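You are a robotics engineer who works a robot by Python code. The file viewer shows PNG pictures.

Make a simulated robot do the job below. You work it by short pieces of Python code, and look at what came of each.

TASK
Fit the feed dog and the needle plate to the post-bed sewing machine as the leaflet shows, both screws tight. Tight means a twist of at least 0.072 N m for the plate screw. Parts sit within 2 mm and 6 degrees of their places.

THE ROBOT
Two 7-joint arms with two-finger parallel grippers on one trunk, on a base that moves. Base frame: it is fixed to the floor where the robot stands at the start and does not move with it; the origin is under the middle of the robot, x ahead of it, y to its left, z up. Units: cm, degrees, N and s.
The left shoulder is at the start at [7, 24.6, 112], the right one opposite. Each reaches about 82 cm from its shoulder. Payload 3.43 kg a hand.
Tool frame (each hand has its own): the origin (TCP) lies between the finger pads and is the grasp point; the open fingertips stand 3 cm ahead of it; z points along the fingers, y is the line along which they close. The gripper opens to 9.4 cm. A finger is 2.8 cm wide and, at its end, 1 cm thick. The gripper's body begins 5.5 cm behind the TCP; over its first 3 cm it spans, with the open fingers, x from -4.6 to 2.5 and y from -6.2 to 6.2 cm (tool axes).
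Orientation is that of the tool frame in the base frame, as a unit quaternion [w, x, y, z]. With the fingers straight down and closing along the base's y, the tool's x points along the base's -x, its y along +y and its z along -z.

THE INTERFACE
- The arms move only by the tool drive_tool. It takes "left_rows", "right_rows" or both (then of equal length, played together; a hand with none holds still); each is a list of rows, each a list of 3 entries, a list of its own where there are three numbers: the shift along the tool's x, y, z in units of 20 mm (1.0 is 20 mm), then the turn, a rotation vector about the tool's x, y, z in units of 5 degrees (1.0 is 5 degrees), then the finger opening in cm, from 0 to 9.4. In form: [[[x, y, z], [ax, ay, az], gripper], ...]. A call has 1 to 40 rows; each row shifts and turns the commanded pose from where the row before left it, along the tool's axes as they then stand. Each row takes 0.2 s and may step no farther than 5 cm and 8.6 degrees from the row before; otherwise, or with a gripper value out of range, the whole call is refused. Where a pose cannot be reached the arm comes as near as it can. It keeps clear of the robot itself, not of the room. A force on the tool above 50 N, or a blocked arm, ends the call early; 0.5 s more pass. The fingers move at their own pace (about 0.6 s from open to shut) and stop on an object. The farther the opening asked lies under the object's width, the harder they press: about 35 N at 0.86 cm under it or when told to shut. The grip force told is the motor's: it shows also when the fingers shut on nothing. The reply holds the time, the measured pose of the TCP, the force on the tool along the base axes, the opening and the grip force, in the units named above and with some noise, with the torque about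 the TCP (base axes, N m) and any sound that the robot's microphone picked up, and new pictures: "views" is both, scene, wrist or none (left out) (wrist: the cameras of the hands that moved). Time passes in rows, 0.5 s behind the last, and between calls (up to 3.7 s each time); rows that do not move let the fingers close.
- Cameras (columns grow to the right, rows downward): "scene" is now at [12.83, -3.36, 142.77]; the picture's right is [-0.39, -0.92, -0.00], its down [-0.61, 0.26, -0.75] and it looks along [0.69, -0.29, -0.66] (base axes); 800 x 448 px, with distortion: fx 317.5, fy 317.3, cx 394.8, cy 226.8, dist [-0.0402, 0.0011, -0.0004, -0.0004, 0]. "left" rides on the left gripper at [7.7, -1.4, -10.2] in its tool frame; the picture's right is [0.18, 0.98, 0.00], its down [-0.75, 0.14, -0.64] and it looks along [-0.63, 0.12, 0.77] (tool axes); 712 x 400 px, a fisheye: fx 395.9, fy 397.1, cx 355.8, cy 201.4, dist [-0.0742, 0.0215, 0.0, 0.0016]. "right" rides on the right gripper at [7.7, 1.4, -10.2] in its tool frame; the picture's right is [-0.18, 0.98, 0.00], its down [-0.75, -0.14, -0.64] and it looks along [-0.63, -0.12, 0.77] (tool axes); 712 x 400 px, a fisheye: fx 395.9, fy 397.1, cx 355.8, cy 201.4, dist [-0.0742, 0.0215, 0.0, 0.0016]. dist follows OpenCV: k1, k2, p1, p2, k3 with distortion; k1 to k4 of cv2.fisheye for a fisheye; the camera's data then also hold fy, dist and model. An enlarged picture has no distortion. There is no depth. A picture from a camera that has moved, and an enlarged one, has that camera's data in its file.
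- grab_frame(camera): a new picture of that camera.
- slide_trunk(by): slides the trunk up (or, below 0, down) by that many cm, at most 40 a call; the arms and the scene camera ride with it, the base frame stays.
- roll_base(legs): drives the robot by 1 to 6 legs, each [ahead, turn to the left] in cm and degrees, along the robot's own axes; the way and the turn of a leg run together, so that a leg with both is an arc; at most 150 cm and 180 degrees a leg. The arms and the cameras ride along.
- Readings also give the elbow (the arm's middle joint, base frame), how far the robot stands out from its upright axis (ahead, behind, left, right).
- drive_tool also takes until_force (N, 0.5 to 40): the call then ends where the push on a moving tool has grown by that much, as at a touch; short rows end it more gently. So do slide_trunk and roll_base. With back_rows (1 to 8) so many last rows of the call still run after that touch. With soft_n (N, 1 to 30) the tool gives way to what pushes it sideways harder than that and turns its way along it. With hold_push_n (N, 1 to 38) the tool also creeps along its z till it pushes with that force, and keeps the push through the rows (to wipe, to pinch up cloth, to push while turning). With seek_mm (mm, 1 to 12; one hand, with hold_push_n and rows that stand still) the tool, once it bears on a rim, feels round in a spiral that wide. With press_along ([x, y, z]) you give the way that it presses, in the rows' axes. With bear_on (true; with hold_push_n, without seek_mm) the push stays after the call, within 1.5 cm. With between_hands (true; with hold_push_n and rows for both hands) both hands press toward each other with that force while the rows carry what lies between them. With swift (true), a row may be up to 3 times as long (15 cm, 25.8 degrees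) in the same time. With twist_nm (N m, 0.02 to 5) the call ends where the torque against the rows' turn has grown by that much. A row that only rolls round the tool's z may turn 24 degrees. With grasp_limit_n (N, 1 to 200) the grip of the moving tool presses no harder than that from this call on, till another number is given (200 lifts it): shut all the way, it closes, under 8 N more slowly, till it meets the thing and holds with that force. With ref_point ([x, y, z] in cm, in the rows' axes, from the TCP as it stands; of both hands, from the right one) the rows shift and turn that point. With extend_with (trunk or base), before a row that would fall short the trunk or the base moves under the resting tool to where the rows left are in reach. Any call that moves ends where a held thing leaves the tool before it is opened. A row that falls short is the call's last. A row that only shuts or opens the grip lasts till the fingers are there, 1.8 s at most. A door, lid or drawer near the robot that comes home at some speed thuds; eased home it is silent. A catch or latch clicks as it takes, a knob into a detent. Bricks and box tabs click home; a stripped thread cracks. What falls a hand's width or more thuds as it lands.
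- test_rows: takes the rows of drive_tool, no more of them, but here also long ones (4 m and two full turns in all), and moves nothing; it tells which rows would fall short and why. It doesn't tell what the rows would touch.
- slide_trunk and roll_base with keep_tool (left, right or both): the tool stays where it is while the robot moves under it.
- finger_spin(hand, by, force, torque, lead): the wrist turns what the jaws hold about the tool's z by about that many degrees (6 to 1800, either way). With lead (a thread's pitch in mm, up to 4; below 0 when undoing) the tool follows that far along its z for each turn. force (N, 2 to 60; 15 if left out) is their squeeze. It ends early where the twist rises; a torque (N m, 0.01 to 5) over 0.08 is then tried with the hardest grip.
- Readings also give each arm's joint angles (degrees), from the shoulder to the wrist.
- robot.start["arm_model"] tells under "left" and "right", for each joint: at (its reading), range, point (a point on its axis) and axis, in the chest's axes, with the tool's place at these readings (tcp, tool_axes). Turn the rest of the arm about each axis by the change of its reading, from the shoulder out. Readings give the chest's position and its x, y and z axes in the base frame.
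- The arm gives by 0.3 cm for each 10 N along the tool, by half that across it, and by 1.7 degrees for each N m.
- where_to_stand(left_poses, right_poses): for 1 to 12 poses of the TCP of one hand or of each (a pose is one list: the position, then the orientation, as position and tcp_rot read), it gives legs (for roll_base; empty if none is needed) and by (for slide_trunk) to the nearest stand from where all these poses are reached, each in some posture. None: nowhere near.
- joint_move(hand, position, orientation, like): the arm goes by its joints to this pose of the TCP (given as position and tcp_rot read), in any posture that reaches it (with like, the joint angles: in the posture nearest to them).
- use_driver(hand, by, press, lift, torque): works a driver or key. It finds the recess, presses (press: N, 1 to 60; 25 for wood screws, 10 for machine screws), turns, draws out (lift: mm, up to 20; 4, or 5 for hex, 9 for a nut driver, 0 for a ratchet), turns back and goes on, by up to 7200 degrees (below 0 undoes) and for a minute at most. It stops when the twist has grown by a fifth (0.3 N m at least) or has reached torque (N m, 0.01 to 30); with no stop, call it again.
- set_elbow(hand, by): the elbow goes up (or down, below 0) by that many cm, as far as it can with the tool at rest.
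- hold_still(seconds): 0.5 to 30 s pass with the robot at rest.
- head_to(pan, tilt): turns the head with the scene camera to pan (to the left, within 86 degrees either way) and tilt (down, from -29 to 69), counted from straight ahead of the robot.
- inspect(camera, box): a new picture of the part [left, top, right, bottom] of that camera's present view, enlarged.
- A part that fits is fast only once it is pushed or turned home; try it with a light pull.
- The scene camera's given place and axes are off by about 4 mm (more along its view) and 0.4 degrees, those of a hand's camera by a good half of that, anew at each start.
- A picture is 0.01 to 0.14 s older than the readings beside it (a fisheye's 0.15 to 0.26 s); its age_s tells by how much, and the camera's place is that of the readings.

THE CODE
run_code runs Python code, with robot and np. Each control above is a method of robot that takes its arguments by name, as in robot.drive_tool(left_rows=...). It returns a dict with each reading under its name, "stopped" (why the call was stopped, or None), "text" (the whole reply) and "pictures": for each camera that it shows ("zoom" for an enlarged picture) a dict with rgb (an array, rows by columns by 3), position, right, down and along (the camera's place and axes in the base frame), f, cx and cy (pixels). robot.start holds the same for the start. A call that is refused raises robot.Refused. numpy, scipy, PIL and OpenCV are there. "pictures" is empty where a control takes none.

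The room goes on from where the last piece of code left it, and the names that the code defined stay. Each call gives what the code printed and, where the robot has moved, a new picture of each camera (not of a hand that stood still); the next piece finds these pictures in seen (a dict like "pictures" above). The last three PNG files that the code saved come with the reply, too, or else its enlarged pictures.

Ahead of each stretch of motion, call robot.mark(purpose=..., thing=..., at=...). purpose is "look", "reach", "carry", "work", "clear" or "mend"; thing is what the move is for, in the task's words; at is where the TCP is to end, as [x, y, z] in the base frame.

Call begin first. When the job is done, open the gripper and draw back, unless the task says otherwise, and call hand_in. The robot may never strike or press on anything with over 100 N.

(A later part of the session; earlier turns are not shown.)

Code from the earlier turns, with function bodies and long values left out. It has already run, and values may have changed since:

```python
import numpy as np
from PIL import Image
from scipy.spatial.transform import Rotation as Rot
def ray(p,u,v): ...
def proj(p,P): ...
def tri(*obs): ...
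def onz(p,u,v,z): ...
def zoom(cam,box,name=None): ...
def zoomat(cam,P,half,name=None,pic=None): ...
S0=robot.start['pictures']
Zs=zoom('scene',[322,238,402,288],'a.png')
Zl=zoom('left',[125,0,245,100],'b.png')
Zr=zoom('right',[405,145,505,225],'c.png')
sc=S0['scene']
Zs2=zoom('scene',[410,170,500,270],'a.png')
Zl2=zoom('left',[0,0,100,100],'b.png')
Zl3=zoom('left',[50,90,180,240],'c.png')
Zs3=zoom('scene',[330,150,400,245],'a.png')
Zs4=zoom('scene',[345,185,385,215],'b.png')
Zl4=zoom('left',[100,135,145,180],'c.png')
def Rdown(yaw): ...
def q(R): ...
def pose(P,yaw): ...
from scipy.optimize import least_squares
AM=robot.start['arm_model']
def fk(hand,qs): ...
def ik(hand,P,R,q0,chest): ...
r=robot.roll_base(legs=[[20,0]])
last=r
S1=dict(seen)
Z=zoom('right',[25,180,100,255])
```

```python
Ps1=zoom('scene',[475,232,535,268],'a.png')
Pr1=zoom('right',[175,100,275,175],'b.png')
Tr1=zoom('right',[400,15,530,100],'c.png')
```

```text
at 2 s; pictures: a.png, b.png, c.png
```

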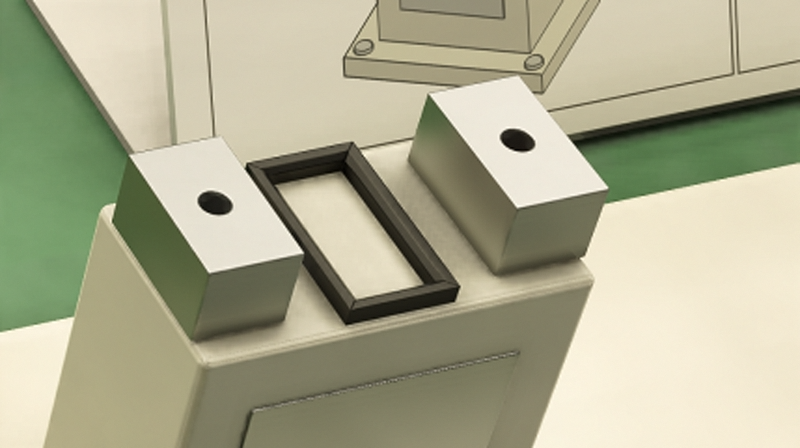

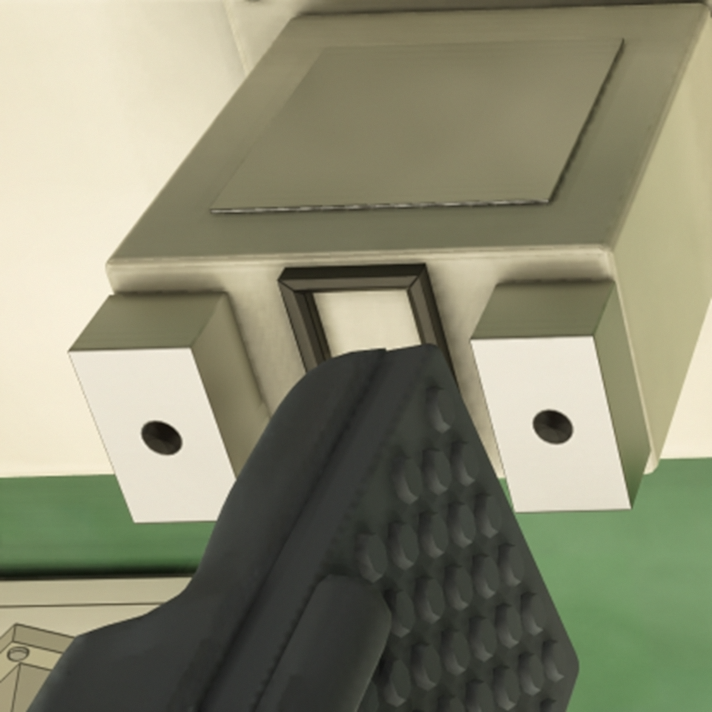

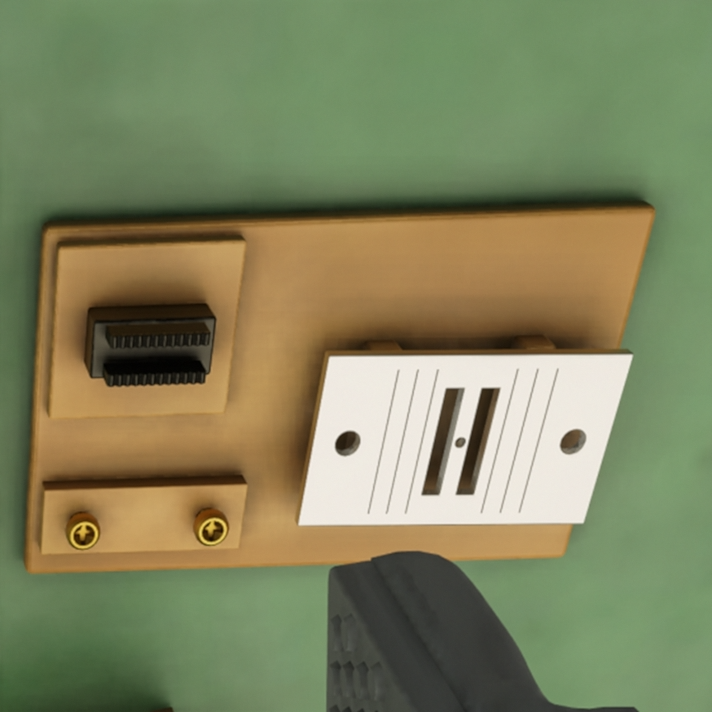

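```python
Ts1=zoom('scene',[348,298,432,352],'a.png')
Dr1=zoom('right',[405,25,460,92],'b.png')
Ds1=zoom('scene',[388,300,428,335],'c.png')
```

```text
at 2 s; pictures: a.png, b.png, c.png
```

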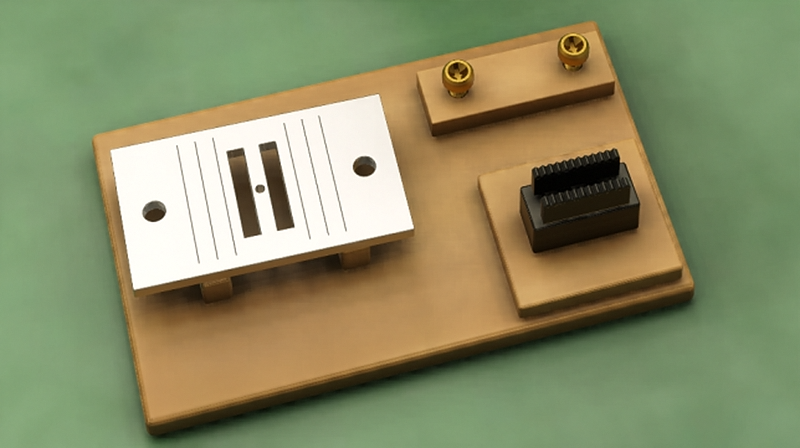

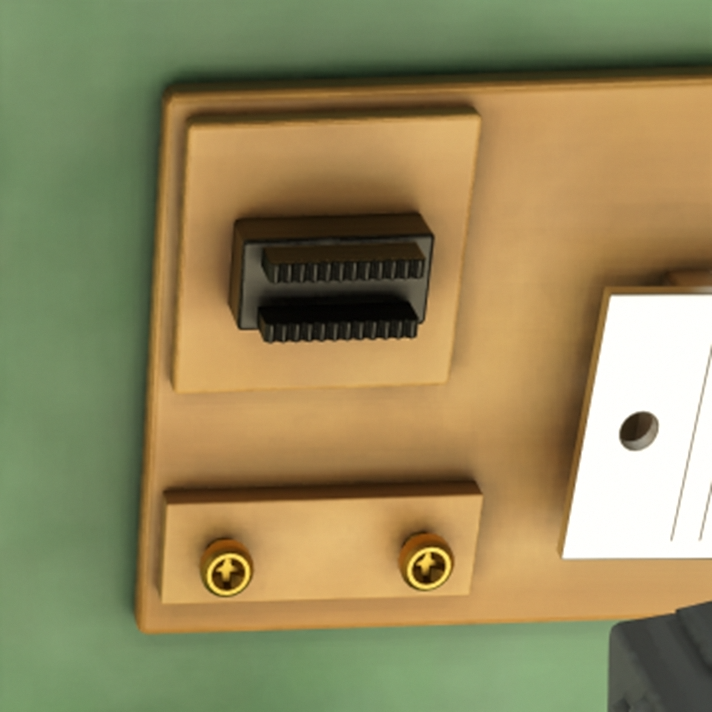

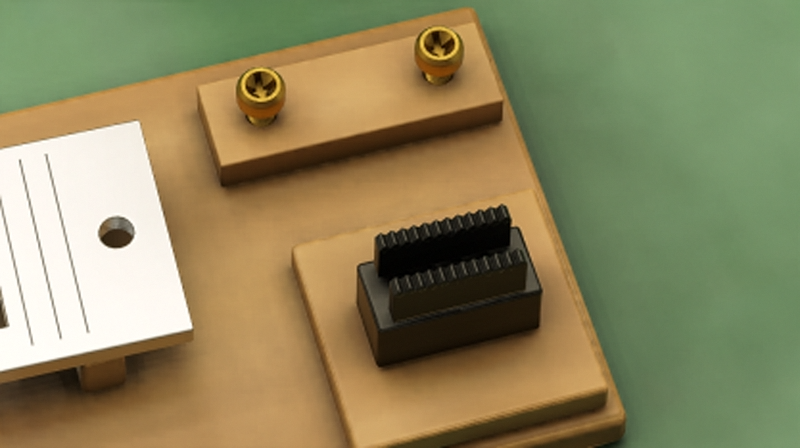

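```python
OBS=[]  # (cam, view, pic, obj, key, u, v, sigma)
def add(cam,view,pic,obj,d,s=1.0):
    for k,(u,v) in d.items(): OBS.append((cam,view,pic,obj,k,u,v,s))
PAR=dict(
 post=dict(x=67.2,y=-43,z=95,yaw=-8,d=3.,pw=1.6,yo=3.9,yi=2.1,sx=1.8,sy=1.0,sz=1.2),
 plate=dict(x=70.2,y=-14,z=80.4,yaw=-9,d=3.,w=2.1,l=3.9),
 dog=dict(x=66.4,y=-21.8,z=80.5,yaw=-9,w=.7,l=1.5,h=1.1),
 scr=dict(xl=71.4,yl=-20.4,xr=71,yr=-23.8,z=80.3),
 drv=dict(x=82.8,y=-24.2,zt=101,zb=85.5))
def loc(p,a,b,c=0):
    t=np.radians(p['yaw']);return np.array([p['x']+a*np.cos(t)-b*np.sin(t),p['y']+a*np.sin(t)+b*np.cos(t),p['z']+c])
def point(P,obj,k):
    p=P[obj]
    if 'X' in p: return np.array([p['X'],p['Y'],p['Z']])
    sg={'n':-1,'f':1,'L':1,'R':-1}
    if obj=='post':
        if k[0]=='h': return loc(p,0,sg[k[1]]*p['d'])
        if k[0]=='s': return loc(p,sg[k[1]]*p['sx'],sg[k[2]]*p['sy'],-p['sz'])
        return loc(p,sg[k[1]]*p['pw'],sg[k[0]]*p['y'+k[2]])
    if obj.startswith('plate'):
        p={**P['plate'],**p}
        if k=='c': return loc(p,0,0)
        if k[0]=='h': return loc(p,0,sg[k[1]]*p['d'])
        return loc(p,sg[k[0]]*p['w'],sg[k[1]]*p['l'])
    if obj.startswith('dog'):
        p={**P['dog'],**p}
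        return loc(p,sg[k[0]]*p['w'],sg[k[1]]*p['l'],0 if k[2]=='t' else -p['h'])
    if obj=='scr': return np.array([p['x'+k],p['y'+k],p['z']])
    if obj=='drv': return np.array([p['x'],p['y'],p['z'+k]])
def corr(pic,e):
    B=np.stack([pic['right'],pic['down'],pic['along']],1)
    U,_,Vt=np.linalg.svd(B);B=U@Vt
    B2=B@Rot.from_rotvec(np.radians(e[3:6])).as_matrix()
    o=dict(pic);o['position']=pic['position']+B@e[:3];o['right'],o['down'],o['along']=B2.T;return o
MOUNT={c:np.zeros(6) for c in ('scene','right','left')};VIEW={}
PRI=dict(scene=np.array([.3,.3,.5,.3,.3,.3]),right=np.array([.17,.17,.25,.2,.2,.2]),left=np.array([.17,.17,.25,.2,.2,.2]))
VP=np.array([.025,.025,.025,.04,.04,.04])
def solve(verbose=True):
    keys=[(o,k) for o in PAR for k in PAR[o]]
    views=sorted({(o[0],o[1]) for o in OBS});cams=list(MOUNT)
    x0=np.r_[[PAR[o][k] for o,k in keys],np.concatenate([MOUNT[c] for c in cams]),np.concatenate([VIEW.get(v,np.zeros(6)) for v in views])]
    def un(x):
        P={o:{} for o in PAR}
        for (o,k),v in zip(keys,x): P[o][k]=v
        n=len(keys);M={c:x[n+6*i:n+6*i+6] for i,c in enumerate(cams)};n+=6*len(cams)
        V={v:x[n+6*i:n+6*i+6] for i,v in enumerate(views)};return P,M,V
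    def f(x):
        P,M,V=un(x);res=[];cache={}
        for cam,view,pic,obj,k,u,v,s in OBS:
            if id(pic) not in cache: cache[id(pic)]=corr(pic,M[cam]+V[(cam,view)])
            res+=list((proj(cache[id(pic)],point(P,obj,k))[0]-[u,v])/s)
        return np.r_[res,np.concatenate([M[c]/PRI[c] for c in cams]),np.concatenate([V[v]/VP for v in views]),(x[:len(keys)]-x0[:len(keys)])*1e-3]
    s=least_squares(f,x0,method='lm')
    P,M,V=un(s.x);C=np.linalg.inv(s.jac.T@s.jac);sd=np.sqrt(np.diag(C))
    for o in P: PAR[o].update(P[o])
    MOUNT.update(M);VIEW.update(V)
    if verbose:
        for o in P: print(o,' '.join(f"{k}={P[o][k]:.3f}({sd[keys.index((o,k))]:.2f})" for k in P[o]))
        for c in cams: print(c,M[c])
        e=s.fun[:2*len(OBS)].reshape(-1,2);print('rms',np.sqrt((e**2).mean()))
        for o,ee in zip(OBS,e):
            if np.linalg.norm(ee)>2.5: print('  bad',o[0],o[1],o[3],o[4],ee*o[7])
        print({k:np.round(v,2).tolist() for k,v in V.items()})
add('scene',1,Ps1,'post',dict(hL=(215,203),hR=(517,140),Lfo=(130,154),Lfi=(218,136),Lni=(304,254),Lno=(209,274),Rfi=(429,94),Rfo=(518,75),Rno=(608,189),Rni=(517,210),sfL=(247,163),sfR=(352,142),snR=(460,286),snL=(350,310)))
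add('right',1,Pr1,'post',dict(hR=(161,437),hL=(553,426),Rno=(70,351),Rni=(191,348),Rfo=(134,522),Lni=(471,338),Lno=(592,336),Lfo=(630,509),Lfi=(515,512),snR=(279,281),snL=(424,277)))
add('left',0,Zl2,'post',dict(hL=(155,477),Lni=(104,430),Lno=(163,446),Lfo=(204,522)),1.5)
add('scene',0,Zs2,'post',dict(hL=(347,122),Lfo=(323,110),Lfi=(352,105),Lno=(340,141)))
add('scene',0,Zs,'plate',dict(hR=(360,180),hL=(165,214),c=(263.5,197.5),fR=(380,125),nR=(401,229),fL=(129,167),nL=(141,275)))
add('left',0,Zl,'plate',dict(hR=(374,435),hL=(560,499),c=(468.5,467.5),fR=(345,488),nR=(348,357),fL=(579,567),nL=(595,445)))
add('right',0,Zr,'plate',dict(hR=(473,432),fR=(418,506),nR=(450,355)))
add('scene',1,Ts1,'plate',dict(hR=(364,166),hL=(154,211),c=(260,188.5),fR=(379,94),nR=(413,229),fL=(110,149),nL=(134,290)))
add('right',1,Tr1,'plate',dict(hR=(347.5,443),hL=(573,441.5),c=(460.5,442.5),fR=(299,525),nR=(329,356),fL=(583,523),nL=(633,354)))
add('scene',0,Zs,'scr',dict(l=(453,106),r=(561,86)))
add('left',0,Zl,'scr',dict(l=(268,465),r=(155,430)))
add('right',0,Zr,'scr',dict(l=(315,513),r=(164,516)))
add('scene',1,Ds1,'scr',dict(l=(261,86),r=(439,45)),1.5)
add('right',1,Dr1,'scr',dict(l=(427,568),r=(226,574)))
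add('scene',1,Ds1,'dog',dict(nLt=(378,330),nRt=(542,290),fLt=(358,264),nLb=(379,366),nRb=(539,326)),2)
add('right',1,Dr1,'dog',dict(nLt=(434,234),nRt=(244,240),fRt=(239,330),nLb=(420,212),nRb=(234,219)),2)
add('scene',0,Zs,'dog',dict(nLt=(510,225),nRt=(608,207),nLb=(511,251),nRb=(608,232)),1.5)
add('right',0,Zr,'dog',dict(nLt=(320,326),nRt=(181,331),nLb=(313,297),nRb=(175,301)),1.5)
add('scene',0,Zs3,'drv',dict(t=(390,52)));add('left',0,Zl3,'drv',dict(t=(228,578)))
add('scene',0,Zs4,'drv',dict(b=(416,341)),2);add('left',0,Zl4,'drv',dict(b=(405,306)),2)
solve()
Vs1=zoom('scene',[365,192,425,292],'a.png')
Vr1=zoom('right',[380,115,470,255],'b.png')
Vl1=zoom('left',[15,0,165,100],'c.png')
```

```text
post x=66.886(0.17) y=-43.258(0.16) z=94.653(0.19) yaw=-8.692(0.13) d=2.891(0.01) pw=1.463(0.01) yo=3.760(0.02) yi=2.016(0.01) sx=1.813(0.01) sy=1.051(0.01) sz=1.281(0.01)
plate x=69.940(0.17) y=-14.256(0.14) z=80.102(0.21) yaw=-10.083(0.13) d=2.890(0.01) w=2.152(0.01) l=3.762(0.01)
dog x=66.001(0.17) y=-21.944(0.14) z=80.567(0.21) yaw=-8.503(0.35) w=0.674(0.01) l=1.465(0.01) h=1.098(0.03)
scr xl=71.086(0.17) yl=-20.618(0.14) xr=70.574(0.17) yr=-23.967(0.15) z=80.218(0.22)
drv x=82.849(0.20) y=-24.719(0.16) zt=100.483(0.19) zb=84.850(0.24)
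scene [ 0.089  0.372  0.335 -0.154  0.204  0.42 ]
right [ 0.074  0.22   0.06   0.343 -0.089 -0.029]
left [-0.006 -0.113 -0.194  0.159 -0.141 -0.046]
rms 0.6842372986045024
  bad right 1 post snL [-3.204 -0.516]
{('left', 0): [-0.0, -0.0, -0.0, 0.01, -0.01, -0.0], ('right', 0): [-0.01, -0.0, -0.0, -0.0, -0.04, 0.0], ('right', 1): [0.01, 0.01, 0.0, 0.01, 0.03, -0.0], ('scene', 0): [-0.01, -0.01, -0.01, 0.03, -0.02, -0.01], ('scene', 1): [0.01, 0.01, 0.01, -0.03, 0.03, 0.02]}
at 2 s; pictures: a.png, b.png, c.png
```

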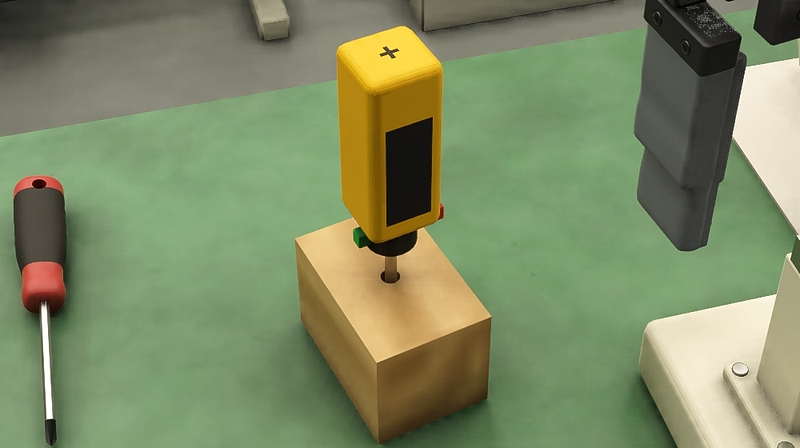

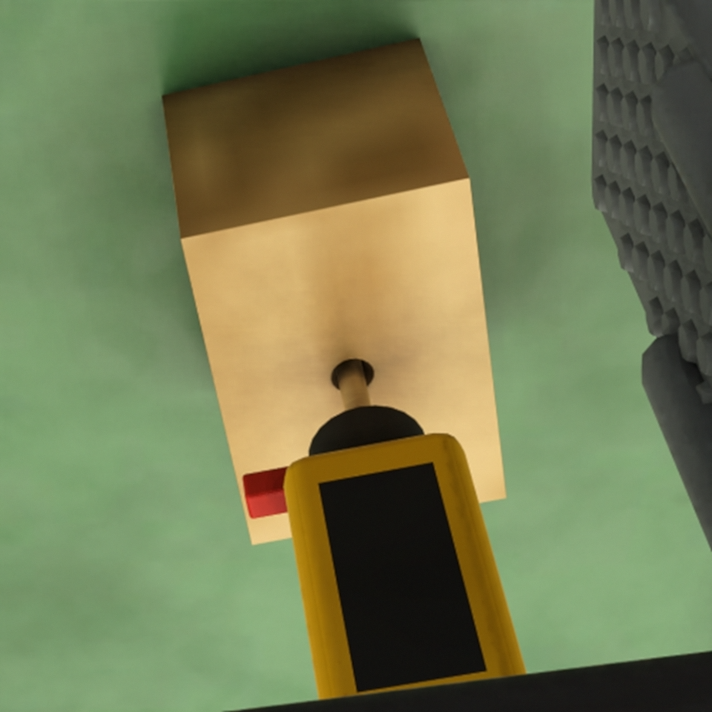

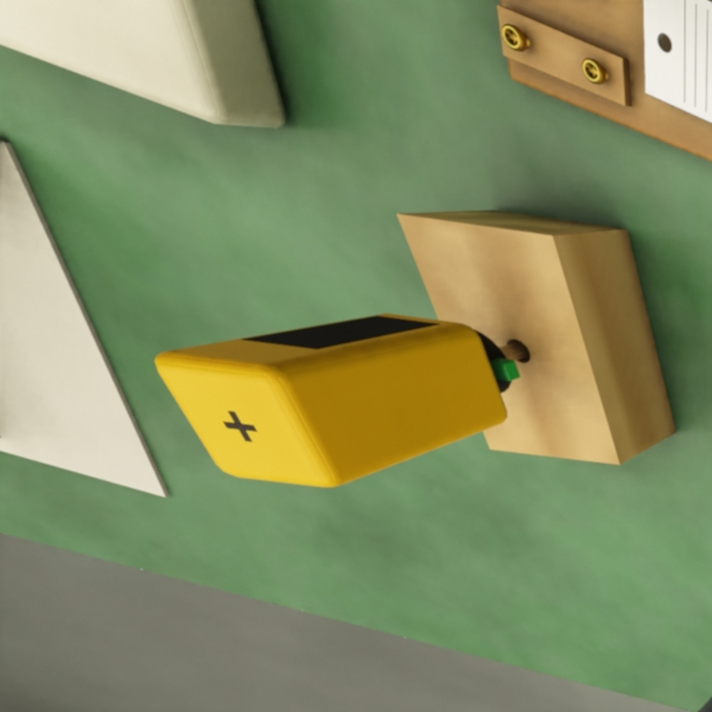

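```python
from scipy.spatial.transform import Slerp
from scipy.interpolate import CubicSpline, PchipInterpolator
add('scene',1,Vs1,'drv',dict(t=(389,53),b=(390,276)));add('left',1,Vl1,'drv',dict(t=(240,426),b=(516,351)));add('right',1,Vr1,'drv',dict(b=(352,373)))
add('left',1,Vl1,'scr',dict(l=(593,71),r=(513,37)));add('left',1,Vl1,'plate',dict(hR=(665,43)))
def cur(r=None,hand='right'):
    r=r or last
    w,x,y,z=r[hand+'_tcp_rot'];return np.array(r[hand+'_position'],float),Rot.from_quat([x,y,z,w])
def mkrows(p0,R0,ps,Rs,gs):
    rows=[]
    for p,R,g in zip(ps,Rs,gs):
        rows.append([(R0.inv().apply(p-p0)/2).tolist(),(np.degrees((R0.inv()*R).as_rotvec())/5).tolist(),float(g)]);p0,R0=p,R
    return rows
def path(wps,R1,g0,g1=None,step=3.2,astep=7.0,turn=(0,1),gr=(0,1),start=None,nmin=2):
    p0,R0=start or cur()
    P=np.array([p0]+[np.array(w,float) for w in wps])
    s=np.r_[0,np.cumsum(np.linalg.norm(np.diff(P,axis=0),axis=1)+1e-6)];s/=s[-1]
    c=PchipInterpolator(s,P) if len(P)>2 else (lambda t:P[0]+np.outer(t,P[1]-P[0]))
    sl=Slerp([0,1],Rot.concatenate([R0,R1]));g1=g0 if g1 is None else g1
    for n in range(nmin,41):
        t=np.arange(1,n+1)/n;t=0.45*t+0.55*(3*t*t-2*t**3)
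        ps=c(t);Rs=sl(np.clip((t-turn[0])/(turn[1]-turn[0]),0,1));gs=g0+(g1-g0)*np.clip((t-gr[0])/(gr[1]-gr[0]),0,1)
        rows=mkrows(p0,R0,ps,Rs,gs)
        if max(np.linalg.norm(r[0])*2 for r in rows)<=step and max(np.linalg.norm(r[1])*5 for r in rows)<=astep: return rows
    raise Exception('too long')
def brief(r):
    p,R=cur(r);z=R.apply([0,0,1]);y=R.apply([0,1,0])
    print('t',r['t'],'p',p,'yaw %.2f'%np.degrees(np.arctan2(-y[0],y[1])),'lean',np.degrees(z[:2]),'F',r['right_contact_force'],'T',r['right_ft_torque'],'w',r['right_width'],'g',r['right_grip_force'],'stop',r['stopped'])
    ex=[l for l in r['text'].split('\n') if not l.startswith(('t:','left_','right_position','right_tcp','right_contact','right_ft','right_width','right_grip','right_elbow','trunk tr','robot x','stands','chest','head pan'))]
    print('  ',' | '.join(ex))
def drive(rows,**k):
    global last
    last=robot.drive_tool(right_rows=rows,**k);brief(last);return last
solve()
d=PAR['dog'];tgt=[d['x'],d['y'],88.0]
rows=path([[65,-23,99],tgt],Rdown(d['yaw']),9.4,4.8,turn=(0,.8),gr=(0,.7))
print(len(rows),robot.test_rows(right_rows=rows)['text'])
robot.mark(purpose='reach',thing='feed dog',at=tgt)
drive(rows)
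```

```text
post x=66.812(0.16) y=-43.195(0.15) z=94.876(0.18) yaw=-8.748(0.12) d=2.882(0.01) pw=1.460(0.01) yo=3.748(0.01) yi=2.009(0.01) sx=1.807(0.01) sy=1.047(0.01) sz=1.276(0.01)
plate x=69.859(0.16) y=-14.296(0.14) z=80.442(0.19) yaw=-10.133(0.13) d=2.872(0.01) w=2.143(0.01) l=3.743(0.01)
dog x=65.941(0.16) y=-21.947(0.14) z=80.881(0.19) yaw=-8.550(0.35) w=0.672(0.01) l=1.460(0.01) h=1.092(0.03)
scr xl=70.997(0.16) yl=-20.628(0.14) xr=70.483(0.16) yr=-23.963(0.14) z=80.555(0.19)
drv x=82.573(0.16) y=-24.681(0.14) zt=100.802(0.17) zb=85.289(0.19)
scene [ 0.053  0.329  0.39  -0.086  0.263  0.47 ]
right [ 0.087  0.252 -0.075  0.252 -0.088  0.007]
left [-0.027 -0.172 -0.085  0.112 -0.285 -0.113]
rms 0.7921143546629024
  bad right 1 post snL [-3.233 -0.448]
  bad left 1 drv t [2.782 0.171]
  bad left 1 drv b [ 1.587 -2.563]
{('left', 0): [-0.0, 0.0, -0.03, -0.02, -0.06, 0.03], ('left', 1): [0.0, -0.01, 0.03, 0.02, 0.05, -0.04], ('right', 0): [-0.01, 0.01, -0.0, -0.02, -0.03, 0.01], ('right', 1): [0.01, -0.0, 0.0, 0.03, 0.03, -0.01], ('scene', 0): [-0.01, -0.01, -0.0, 0.04, -0.04, -0.01], ('scene', 1): [0.01, 0.01, 0.0, -0.04, 0.05, 0.02]}
11 every row is in reach
t 4.5 p [ 66.13 -21.84  87.95] yaw -8.49 lean [-0.212  0.246] F [-0.7, -0.2, 1.3] T [0.02, 0.02, 0.02] w 4.83 g 0.0 stop None
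   right_joint angles: [122.7, 46.9, 43.4, 112.9, -55.5, -73.9, 82.6] | right joints allow a turn about the tool's z of: [170.0, -270.0]
at 5 s; pictures: scene, right
```

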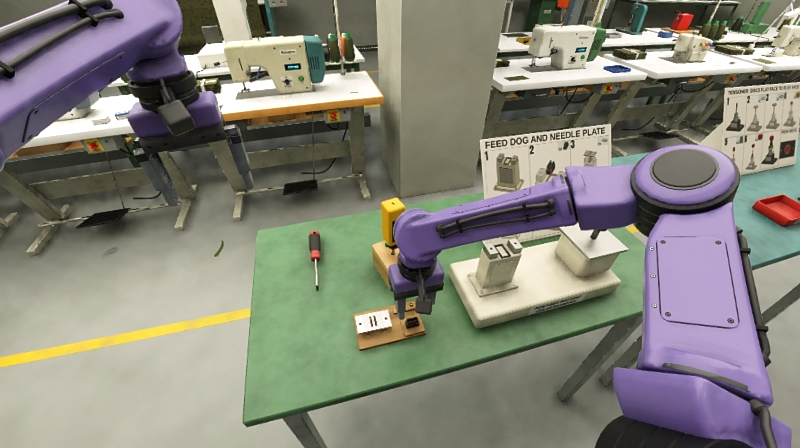

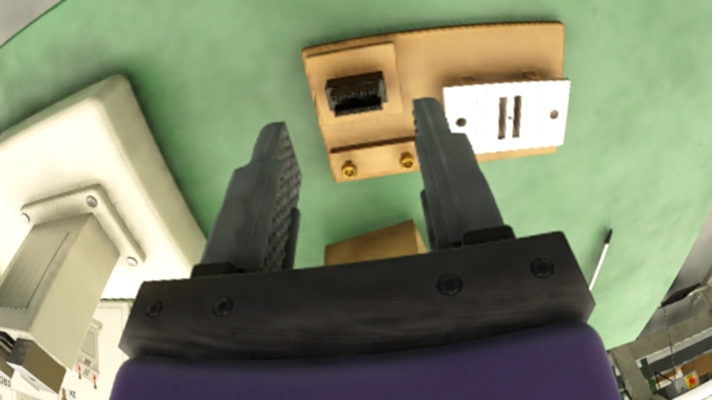

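```python
Dr2=zoom('right',[310,60,430,190],'a.png')
Tr2=zoom('right',[435,55,580,175],'b.png')
Dr2b=zoom('right',[320,60,395,125],'c.png')
print(Dr2['position'],Tr2['position'],seen['right']['position'])
```

```text
[ 58.62 -19.28  98.2 ] [ 58.62 -19.28  98.2 ] [ 58.62 -19.28  98.2 ]
at 5 s; pictures: a.png, b.png, c.png
```

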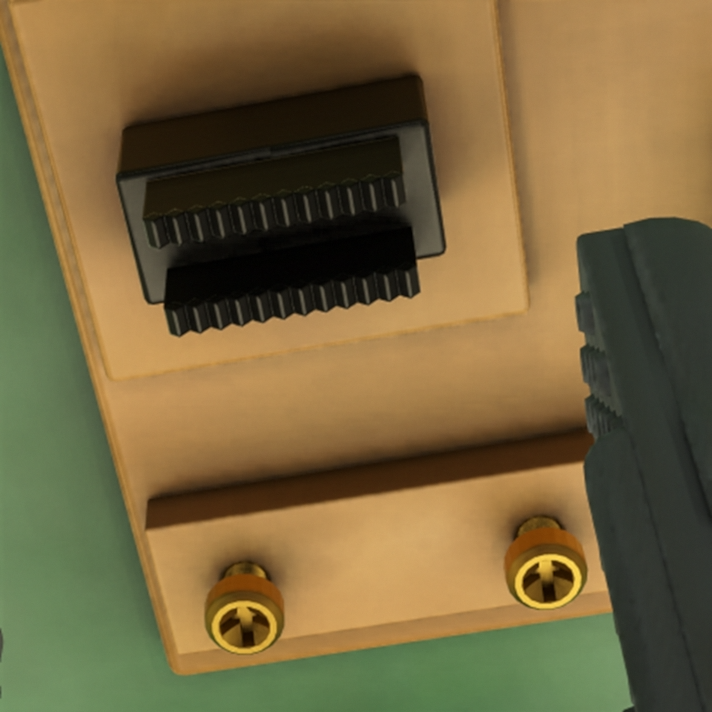

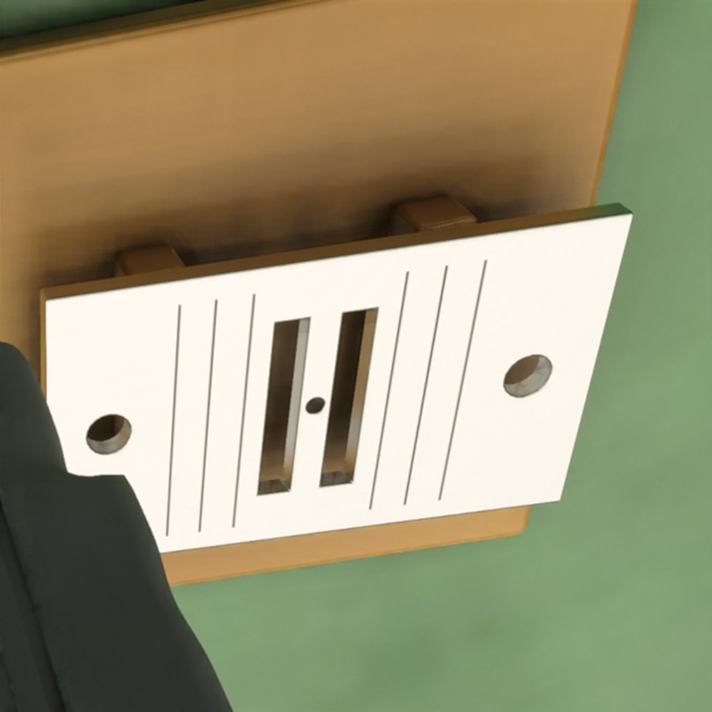

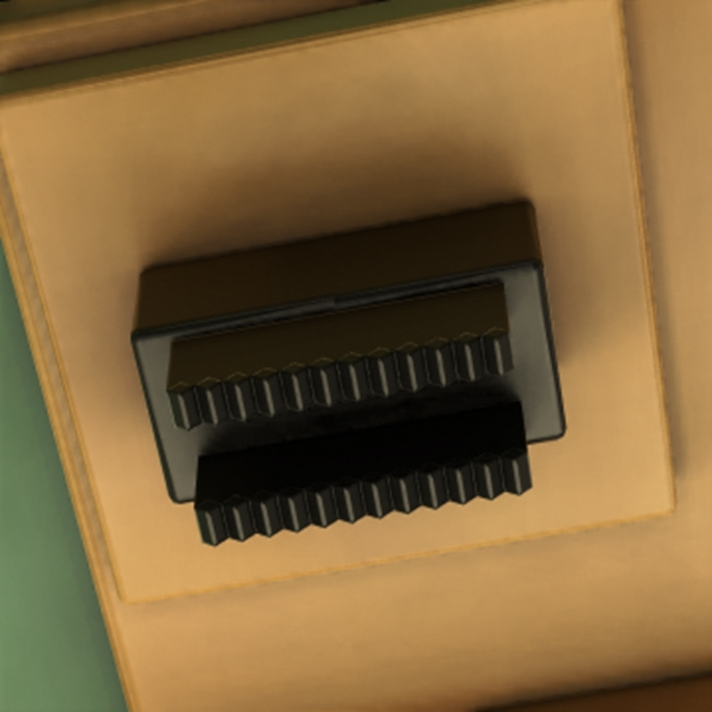

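```python
add('right',2,Dr2b,'dog',dict(nRt=(131,332),nLt=(543,259),fLt=(567,437),fRt=(173,505),nRb=(142,267),nLb=(532,198)),2)
add('right',2,Dr2,'scr',dict(l=(546.5,581),r=(245,627)),1.2)
add('right',2,Tr2,'plate',dict(hR=(109,434),hL=(527.5,375.5),c=(315.5,405.5),nR=(46,300),nL=(633,213),fL=(561,500)))
solve()
```

```text
post x=67.278(0.14) y=-43.915(0.12) z=94.262(0.16) yaw=-8.836(0.12) d=2.936(0.01) pw=1.488(0.01) yo=3.817(0.01) yi=2.046(0.01) sx=1.842(0.01) sy=1.066(0.01) sz=1.297(0.01)
plate x=70.371(0.14) y=-14.524(0.12) z=79.720(0.16) yaw=-10.165(0.11) d=2.906(0.01) w=2.172(0.01) l=3.794(0.01)
dog x=66.401(0.14) y=-22.261(0.12) z=80.162(0.16) yaw=-8.701(0.21) w=0.684(0.01) l=1.480(0.01) h=1.140(0.02)
scr xl=71.523(0.14) yl=-20.941(0.12) xr=71.004(0.14) yr=-24.314(0.12) z=79.845(0.16)
drv x=83.231(0.14) y=-25.061(0.12) zt=100.355(0.16) zb=84.673(0.17)
scene [0.091 0.436 0.194 0.019 0.335 0.551]
right [-0.339  0.3    0.041  0.232 -0.08   0.058]
left [-0.022 -0.011  0.204  0.022 -0.338 -0.133]
rms 0.8700434975800118
  bad right 1 post snL [-3.299 -0.311]
  bad scene 0 post Lno [ 2.68  -1.035]
  bad left 0 drv t [-2.669  0.547]
  bad left 1 drv t [3.026 1.28 ]
  bad left 1 drv b [ 0.956 -2.54 ]
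{('left', 0): [0.0, -0.03, -0.05, 0.05, -0.08, 0.09], ('left', 1): [-0.0, 0.03, 0.05, -0.05, 0.06, -0.09], ('right', 0): [-0.01, -0.03, -0.0, 0.06, -0.03, -0.01], ('right', 1): [0.04, 0.04, 0.07, -0.08, 0.03, -0.0], ('right', 2): [-0.04, -0.01, -0.07, 0.03, -0.01, 0.01], ('scene', 0): [-0.0, 0.01, -0.01, -0.03, -0.02, 0.0], ('scene', 1): [0.0, -0.01, 0.01, 0.03, 0.03, 0.01]}
at 5 s; pictures: none, as the robot has not moved
```

```python
for n,p in dict(S0=S0['right'],Zr=Zr,S1=S1['right'],Tr1=Tr1,Pr1=Pr1,Dr1=Dr1,Vr1=Vr1,Dr2=Dr2,seen=seen['right']).items(): print(n,p['position'],np.round(p['right'],4).tolist(),np.round(p['along'],4).tolist(),p['age_s'])
for n,p in dict(S0=S0['scene'],S1=S1['scene'],Ps1=Ps1,Ts1=Ts1,seen=seen['scene']).items(): print(n,p['position'],np.round(p['right'],4).tolist(),np.round(p['along'],4).tolist())
g=robot.grab_frame(camera='right');print(g.keys(),g['text'])
print(last['text'])
p,R=cur();print(p+R.apply([7.7,1.4,-10.2]))
print(fk('right',last['right_joint angles'])[0]@np.array(last['chest axes'])+last['chest position'])
```

```text
S0 [ 31.35 -27.81 123.75] [0.1819, 0.9833, 0.0017] [0.6333, -0.1158, -0.7652] 0.236
Zr [ 31.35 -27.81 123.75] [0.1819, 0.9833, 0.0017] [0.6333, -0.1158, -0.7652] 0.236
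S1 [ 51.3  -27.93 123.82] [0.1821, 0.9832, -0.0006] [0.6328, -0.1176, -0.7654] 0.249
Tr1 [ 51.3  -27.93 123.82] [0.1821, 0.9832, -0.0006] [0.6328, -0.1176, -0.7654] 0.249
Pr1 [ 51.3  -27.93 123.82] [0.1821, 0.9832, -0.0006] [0.6328, -0.1176, -0.7654] 0.249
Dr1 [ 51.3  -27.93 123.82] [0.1821, 0.9832, -0.0006] [0.6328, -0.1176, -0.7654] 0.249
Vr1 [ 51.3  -27.93 123.82] [0.1821, 0.9832, -0.0006] [0.6328, -0.1176, -0.7654] 0.249
Dr2 [ 58.62 -19.28  98.2 ] [0.3249, 0.9457, 0.0029] [0.604, -0.2052, -0.7701] 0.235
seen [ 58.62 -19.28  98.2 ] [0.3249, 0.9457, 0.0029] [0.604, -0.2052, -0.7701] 0.235
S0 [ 12.83  -3.36 142.77] [-0.3933, -0.9194, -0.0001] [0.6883, -0.2943, -0.663]
S1 [ 32.52  -3.35 142.81] [-0.3935, -0.9193, -0.001] [0.6899, -0.2945, -0.6613]
Ps1 [ 32.52  -3.35 142.81] [-0.3935, -0.9193, -0.001] [0.6899, -0.2945, -0.6613]
Ts1 [ 32.52  -3.35 142.81] [-0.3935, -0.9193, -0.001] [0.6899, -0.2945, -0.6613]
seen [ 32.85  -3.36 142.74] [-0.3933, -0.9194, -0.0001] [0.6883, -0.2943, -0.663]
dict_keys(['stopped', 'text', 'taken', 'pictures']) taken
t: 4.5
left_position: [78.44, 6.36, 118.69]
left_tcp_rot: [0.0, -0.001, 1.0, -0.001]
left_contact_force: [0.2, -0.6, -0.5]
left_ft_torque: [-0.02, 0.01, -0.03]
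left_width: 9.41
left_grip_force: 0.0
left_joint angles: [137.0, -6.3, 31.4, 42.9, 23.3, -118.6, 65.9]
left_elbow: [48.36, 19.62, 131.28]
right_position: [66.13, -21.84, 87.95]
right_tcp_rot: [-0.002, 0.074, 0.997, 0.002]
right_contact_force: [-0.7, -0.2, 1.3]
right_ft_torque: [0.02, 0.02, 0.02]
right_width: 4.83
right_grip_force: 0.0
right_joint angles: [122.7, 46.9, 43.4, 112.9, -55.5, -73.9, 82.6]
right_elbow: [46.27, -44.22, 121.76]
right joints allow a turn about the tool's z of: [170.0, -270.0]
trunk travel left (down, up): [-70.0, 14.0]
robot x, y, heading: [19.89, -0.1, -0.1]
stands out: [64.2, 27.2, 30.9, 52.3]
chest position: [20.07, 0.03, 111.96]
chest axes: [[1.0, 0.0, -0.0001], [0.0, 1.0, 0.0001], [0.0001, -0.0001, 1.0]]
head pan, tilt: [-23.2, 41.5]
[ 58.759 -19.362  98.188]
[ 66.163 -21.728  87.972]
at 5 s; pictures: none, as the robot has not moved
```

```python
Ps2=zoom('scene',[475,232,535,268],'a.png')
Ts2=zoom('scene',[348,298,432,352],'b.png')
Pr2=zoom('right',[0,320,80,400],'c.png')
print(Ps2['cx'],Ps1['cx'],Ps2['position'])
```

```text
-963.1 -963.1 [ 32.85  -3.36 142.74]
at 5 s; pictures: a.png, b.png, c.png
```

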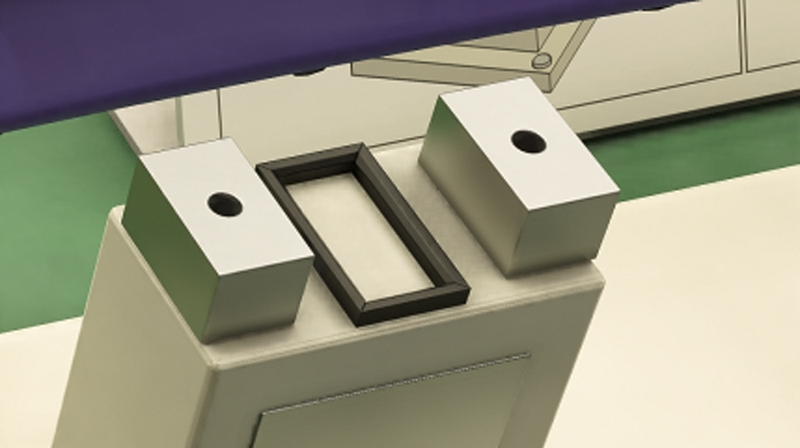

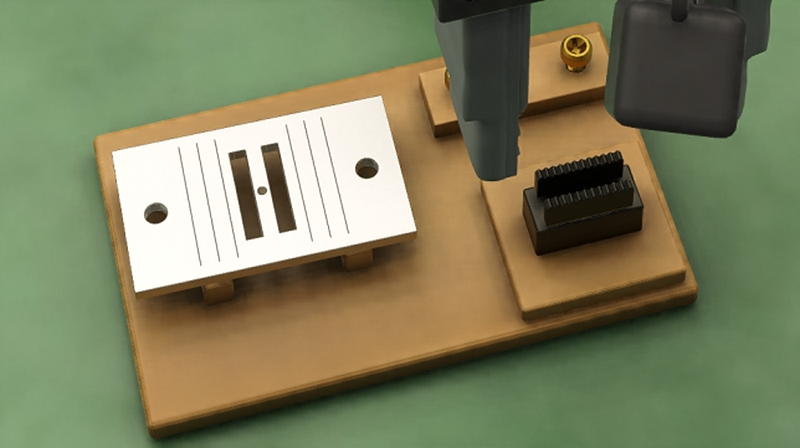

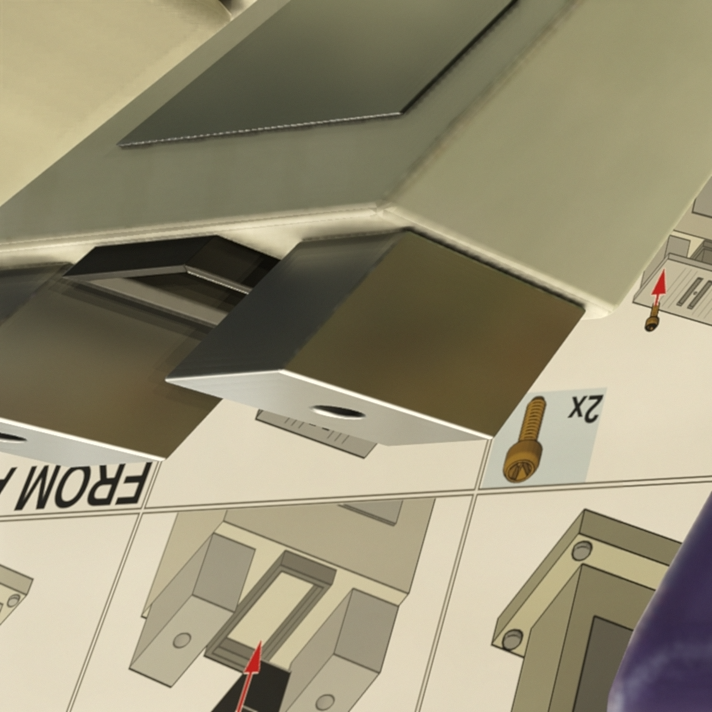

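```python
add('scene',2,Ps2,'post',dict(hL=(225,204.5),hR=(528.5,142),Lfo=(140,156),Lfi=(228,138),Lni=(314,256),Lno=(219,276),Rfi=(440,96),Rfo=(529,77),Rno=(620,191),Rni=(528,212),sfL=(256,165),sfR=(362,143),snR=(471,288),snL=(360,312)))
add('scene',2,Ts2,'plate',dict(hR=(367,168),hL=(156,213),c=(262.5,190.5),fR=(382,96),nR=(416,231),fL=(112,151),nL=(136,292)))
add('scene',2,Ts2,'scr',dict(r=(577,47)))
add('right',2,Pr2,'post',dict(hL=(338,411),Lni=(165,380),Lno=(284,370),Lfo=(494,438),Rfi=(166,461)),2)
VP=np.array([.05,.05,.05,.07,.07,.07])
solve()
```

```text
post x=67.248(0.15) y=-43.738(0.14) z=94.307(0.16) yaw=-8.708(0.13) d=2.928(0.01) pw=1.483(0.01) yo=3.812(0.01) yi=2.044(0.01) sx=1.843(0.01) sy=1.062(0.01) sz=1.289(0.01)
plate x=70.276(0.15) y=-14.386(0.13) z=79.760(0.18) yaw=-10.117(0.13) d=2.908(0.01) w=2.172(0.01) l=3.794(0.01)
dog x=66.305(0.15) y=-22.130(0.13) z=80.213(0.17) yaw=-8.666(0.21) w=0.683(0.01) l=1.481(0.01) h=1.140(0.02)
scr xl=71.443(0.15) yl=-20.805(0.13) xr=70.927(0.15) yr=-24.181(0.13) z=79.875(0.18)
drv x=83.188(0.16) y=-24.900(0.14) zt=100.352(0.16) zb=84.653(0.18)
scene [ 0.021  0.435  0.163 -0.023  0.298  0.451]
right [-0.204  0.243 -0.054  0.23  -0.091  0.001]
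left [ 0.014 -0.036  0.127  0.104 -0.142 -0.214]
rms 0.7567314473640989
  bad right 1 post snL [-3.628 -0.328]
  bad scene 0 post Lno [ 2.429 -1.061]
  bad left 1 drv b [ 0.993 -2.365]
{('left', 0): [0.01, -0.02, -0.11, 0.0, -0.11, 0.12], ('left', 1): [-0.01, 0.02, 0.11, 0.01, 0.09, -0.14], ('right', 0): [-0.01, -0.03, -0.02, 0.05, -0.04, 0.0], ('right', 1): [0.06, 0.08, 0.14, -0.03, 0.06, -0.05], ('right', 2): [-0.07, -0.03, -0.13, 0.01, -0.03, 0.05], ('scene', 0): [0.0, 0.01, -0.04, -0.02, -0.02, 0.01], ('scene', 1): [-0.0, -0.0, 0.02, 0.0, 0.02, 0.01], ('scene', 2): [0.0, 0.0, 0.02, 0.01, 0.01, 0.01]}
at 5 s; pictures: none, as the robot has not moved
```

```python
Fa=zoom('right',[245,110,315,180],'a.png')
Fb=zoom('right',[395,85,465,155],'b.png')
Fc=zoom('scene',[392,296,424,326],'c.png')
```

```text
at 5 s; pictures: a.png, b.png, c.png
```

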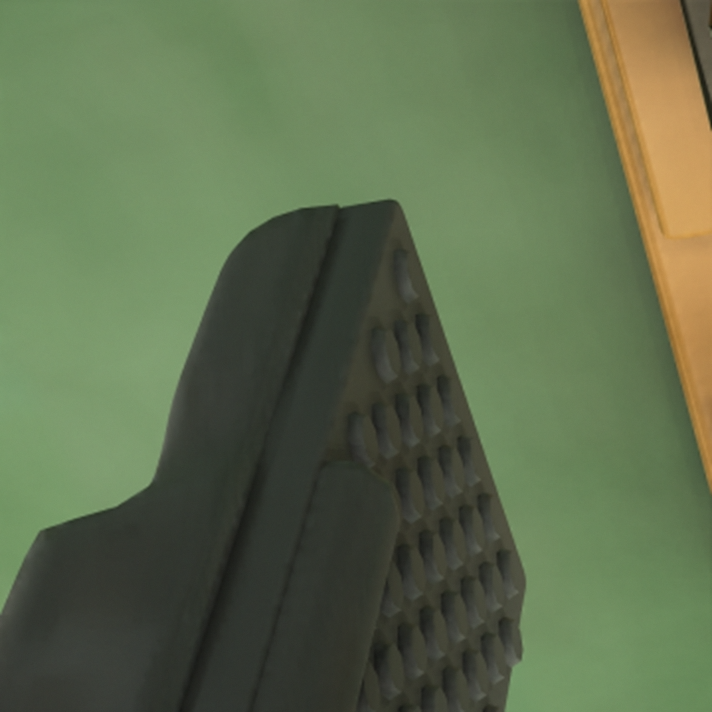

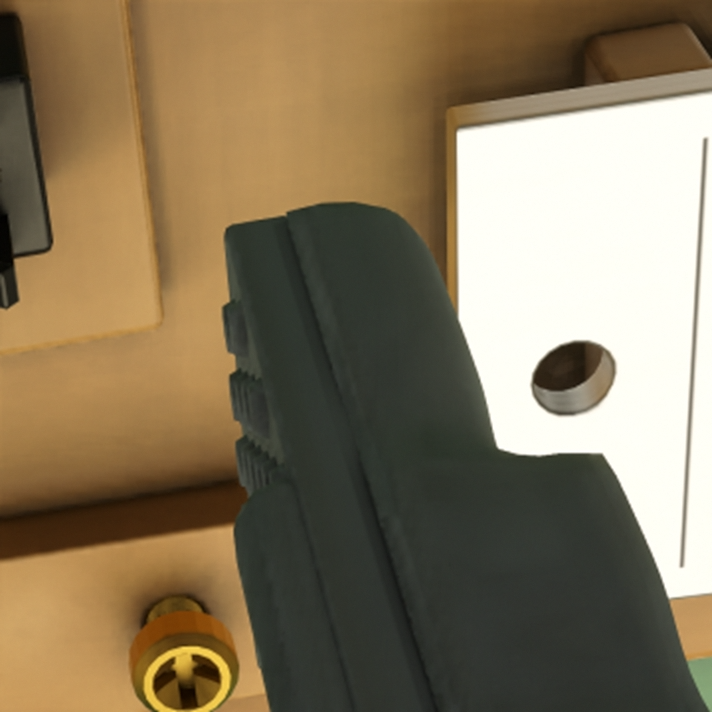

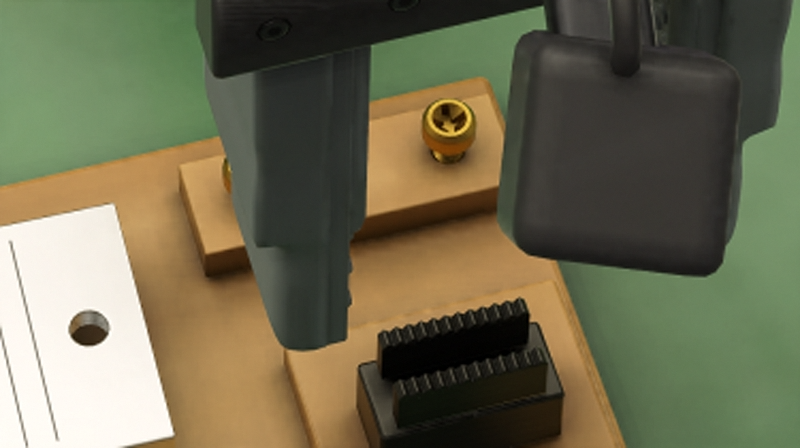

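```python
# camera in tool frame: average of what was given
rel=[]
for pic,rd in ((S0['right'],robot.start),(S1['right'],r),(Dr2,last)):
    p,R=cur(rd);B=np.stack([pic['right'],pic['down'],pic['along']],1)
    rel.append((R.inv().apply(pic['position']-p),R.inv()*Rot.from_matrix(B)))
    print(rel[-1][0],rel[-1][1].as_matrix().T.round(4).tolist())
CT_p=np.array([7.72,1.42,-10.19]);CT_R=Rot.concatenate([a[1] for a in rel]).mean()
def intool(pic,e=None):
    o=dict(pic);o['position']=CT_p.copy();o['right'],o['down'],o['along']=CT_R.as_matrix().T
    return corr(o,MOUNT['right'] if e is None else e)
for e in (np.zeros(6),MOUNT['right']):
    print(e)
    for pic,uv in ((Fa,(398,200)),(Fa,(526,585)),(Fb,(226,227))): print(onz(intool(pic,e),*uv,3.0))
p,R=cur()
c=corr(Fc,MOUNT['scene']);print('scene tip',R.inv().apply(onz(c,346,340,p[2]-3)-p))
print(R.inv().apply(tri((c,346,340),(corr(Fb,MOUNT['right']+VIEW[('right',2)]),226,227))[0]-p))
```

```text
[  7.904   1.522 -10.147] [[-0.1858, 0.9826, 0.0003], [-0.7517, -0.1419, -0.6441], [-0.6328, -0.1199, 0.765]]
[  7.629   1.5   -10.151] [[-0.1821, 0.9833, 0.0013], [-0.7552, -0.1391, -0.6406], [-0.6297, -0.1176, 0.7679]]
[  7.849   1.461 -10.211] [[-0.1817, 0.9834, -0.0], [-0.7542, -0.1394, -0.6417], [-0.631, -0.1166, 0.767]]
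[0. 0. 0. 0. 0. 0.]
[ 1.253 -2.534  3.   ]
[-1.424 -2.547  3.   ]
[1.254 2.343 3.   ]
[-0.204  0.243 -0.054  0.23  -0.091  0.001]
[ 1.117 -2.826  3.   ]
[-1.587 -2.84   3.   ]
[1.114 2.114 3.   ]
scene tip [1.479 2.209 3.015]
[1.148 2.136 3.462]
at 5 s; pictures: none, as the robot has not moved
```

```python
TOBS=[(Fa,(1,-1),4.83,398,200),(Fa,(-1,-1),4.83,526,585),(Fb,(1,1),4.83,226,227)]
PAR['fin']=dict(a=1.33,dy=0.03,z=3.0)
PAR['foc']=dict(scene=0.,right=0.,left=0.)
def corr(pic,e,k=0.):
    B=np.stack([pic['right'],pic['down'],pic['along']],1)
    U,_,Vt=np.linalg.svd(B);B=U@Vt
    B2=B@Rot.from_rotvec(np.radians(e[3:6])).as_matrix()
    o=dict(pic);o['position']=pic['position']+B@e[:3];o['right'],o['down'],o['along']=B2.T;o['f']=pic['f']*(1+k)
    if 'fy' in pic:o['fy']=pic['fy']*(1+k)
    return o
CT_p=np.array([7.74,1.45,-10.18])
def intool(pic,e=None,k=None):
    o=dict(pic);o['position']=CT_p.copy();o['right'],o['down'],o['along']=CT_R.as_matrix().T
    return corr(o,MOUNT['right'] if e is None else e,PAR['foc']['right'] if k is None else k)
VPS=dict(scene=np.array([.02,.02,.02,.02,.02,.02]),right=np.array([.08,.08,.08,.1,.1,.1]),left=np.array([.08,.08,.08,.1,.1,.1]))
EXTRA=[]
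def solve(verbose=True,show=None):
    keys=[(o,k) for o in PAR for k in PAR[o]]
    views=sorted({(o[0],o[1]) for o in OBS});cams=list(MOUNT)
    x0=np.r_[[PAR[o][k] for o,k in keys],np.concatenate([MOUNT[c] for c in cams]),np.concatenate([VIEW.get(v,np.zeros(6)) for v in views])]
    def un(x):
        P={o:{} for o in PAR}
        for (o,k),v in zip(keys,x): P[o][k]=v
        n=len(keys);M={c:x[n+6*i:n+6*i+6] for i,c in enumerate(cams)};n+=6*len(cams)
        V={v:x[n+6*i:n+6*i+6] for i,v in enumerate(views)};return P,M,V
    def f(x):
        P,M,V=un(x);res=[];cache={}
        for cam,view,pic,obj,k,u,v,s in OBS:
            if id(pic) not in cache: cache[id(pic)]=corr(pic,M[cam]+V[(cam,view)],P['foc'][cam])
            res+=list((proj(cache[id(pic)],point(P,obj,k))[0]-[u,v])/s)
        fi=P['fin']
        for pic,(sx,sy),w,u,v in TOBS:
            res+=list((proj(intool(pic,M['right'],P['foc']['right']),[sx*fi['a'],sy*(w/2+fi['dy']),fi['z']])[0]-[u,v])/6)
        res+=[(fi['z']-3)/.06,(fi['a']-1.35)/.06,(fi['dy']-.05)/.08]+[P['foc'][c]/.003 for c in cams]
        for ex in EXTRA: res+=list(ex(P,M,V))
        return np.r_[res,np.concatenate([M[c]/PRI[c] for c in cams]),np.concatenate([V[v]/VPS[v[0]] for v in views]),(x[:len(keys)]-x0[:len(keys)])*1e-3]
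    s=least_squares(f,x0,method='lm')
    P,M,V=un(s.x);C=np.linalg.inv(s.jac.T@s.jac);sd=np.sqrt(np.diag(C))
    for o in P: PAR[o].update(P[o])
    MOUNT.update(M);VIEW.update(V)
    if verbose:
        for o in P:
            if show is None or o in show: print(o,' '.join(f"{k}={P[o][k]:.3f}({sd[keys.index((o,k))]:.2f})" for k in P[o]))
        for c in cams: print(c,M[c])
        e=s.fun[:2*len(OBS)].reshape(-1,2);print('rms',np.sqrt((e**2).mean()),'cost',2*s.cost,'n',len(s.fun)-len(x0)-len(keys))
        for o,ee in zip(OBS,e):
            if np.linalg.norm(ee)>2.5: print('  bad',o[0],o[1],o[3],o[4],ee*o[7])
        print({k:np.round(v,2).tolist() for k,v in V.items() if k[0]=='right'})
solve()
for pic,_,_,u,v in TOBS: print(onz(intool(pic),u,v,3.0))
```

```text
post x=67.097(0.11) y=-43.340(0.08) z=94.328(0.15) yaw=-8.591(0.11) d=2.916(0.01) pw=1.477(0.01) yo=3.797(0.01) yi=2.036(0.01) sx=1.835(0.01) sy=1.058(0.01) sz=1.285(0.01)
plate x=70.067(0.11) y=-14.083(0.07) z=79.806(0.17) yaw=-10.019(0.11) d=2.901(0.01) w=2.167(0.01) l=3.784(0.01)
dog x=66.120(0.11) y=-21.812(0.07) z=80.262(0.16) yaw=-8.561(0.21) w=0.682(0.01) l=1.477(0.01) h=1.137(0.02)
scr xl=71.240(0.11) yl=-20.483(0.07) xr=70.732(0.11) yr=-23.849(0.07) z=79.923(0.17)
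drv x=82.970(0.12) y=-24.551(0.08) zt=100.346(0.15) zb=84.667(0.17)
fin a=1.344(0.03) dy=0.047(0.03) z=2.979(0.06)
foc scene=-0.001(0.00) right=0.003(0.00) left=-0.002(0.00)
scene [-0.063  0.606  0.23  -0.058  0.188  0.391]
right [ 0.058  0.056 -0.221  0.263 -0.015 -0.059]
left [ 0.136 -0.13   0.118  0.155  0.037 -0.191]
rms 0.7186169628654837 cost 195.33884508733132 n 262
  bad right 1 post snL [-3.612 -0.378]
  bad scene 0 post Lno [ 2.254 -1.201]
{('right', 0): [-0.01, -0.01, -0.04, 0.0, -0.06, 0.01], ('right', 1): [0.07, 0.13, 0.19, 0.02, 0.06, -0.06], ('right', 2): [-0.11, -0.02, -0.17, 0.01, -0.04, 0.02]}
[ 1.329 -2.47   3.   ]
[-1.367 -2.477  3.   ]
[1.334 2.458 3.   ]
at 5 s; pictures: none, as the robot has not moved
```

```python
def truepose(pic,view):
    c=corr(pic,MOUNT['right']+VIEW.get(('right',view),np.zeros(6)));t=intool(pic)
    Bc=np.stack([c['right'],c['down'],c['along']],1);Bt=np.stack([t['right'],t['down'],t['along']],1)
    R=Rot.from_matrix(Bc@Bt.T);return c['position']-R.apply(t['position']),R
def campose(pic):
    B=np.stack([pic['right'],pic['down'],pic['along']],1);R=Rot.from_matrix(B)*CT_R.inv();return pic['position']-R.apply(CT_p),R
pt,Rt=truepose(Dr2,2);print(pt,campose(Dr2)[0],cur()[0])
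d=PAR['dog'];tgt=np.array([d['x'],d['y'],d['z']-d['h']+0.55+3]);
p0=(pt*2+cur()[0])/3
rows=path([tgt],Rdown(d['yaw']),4.8,4.1,step=1.6,start=(p0,cur()[1]),gr=(0,.6))
robot.mark(purpose='reach',thing='feed dog',at=tgt.tolist())
drive(rows,until_force=6)
Dr3=zoom('right',[290,90,430,210],'a.png')
Ds3=zoom('scene',[392,300,432,335],'b.png')
```

```text
[ 65.866 -21.864  88.088] [ 66.024 -21.795  87.977] [ 66.13 -21.84  87.95]
t 7.3 p [ 66.19 -21.99  82.44] yaw -8.49 lean [ 0.114 -0.008] F [-0.5, -0.2, 0.4] T [0.0, 0.0, -0.03] w 4.07 g 0.1 stop None
   right_joint angles: [115.1, 44.5, 42.0, 110.2, -63.8, -66.3, 82.3] | right joints allow a turn about the tool's z of: [170.0, -260.0]
at 7 s; pictures: scene, right, a.png, b.png
```

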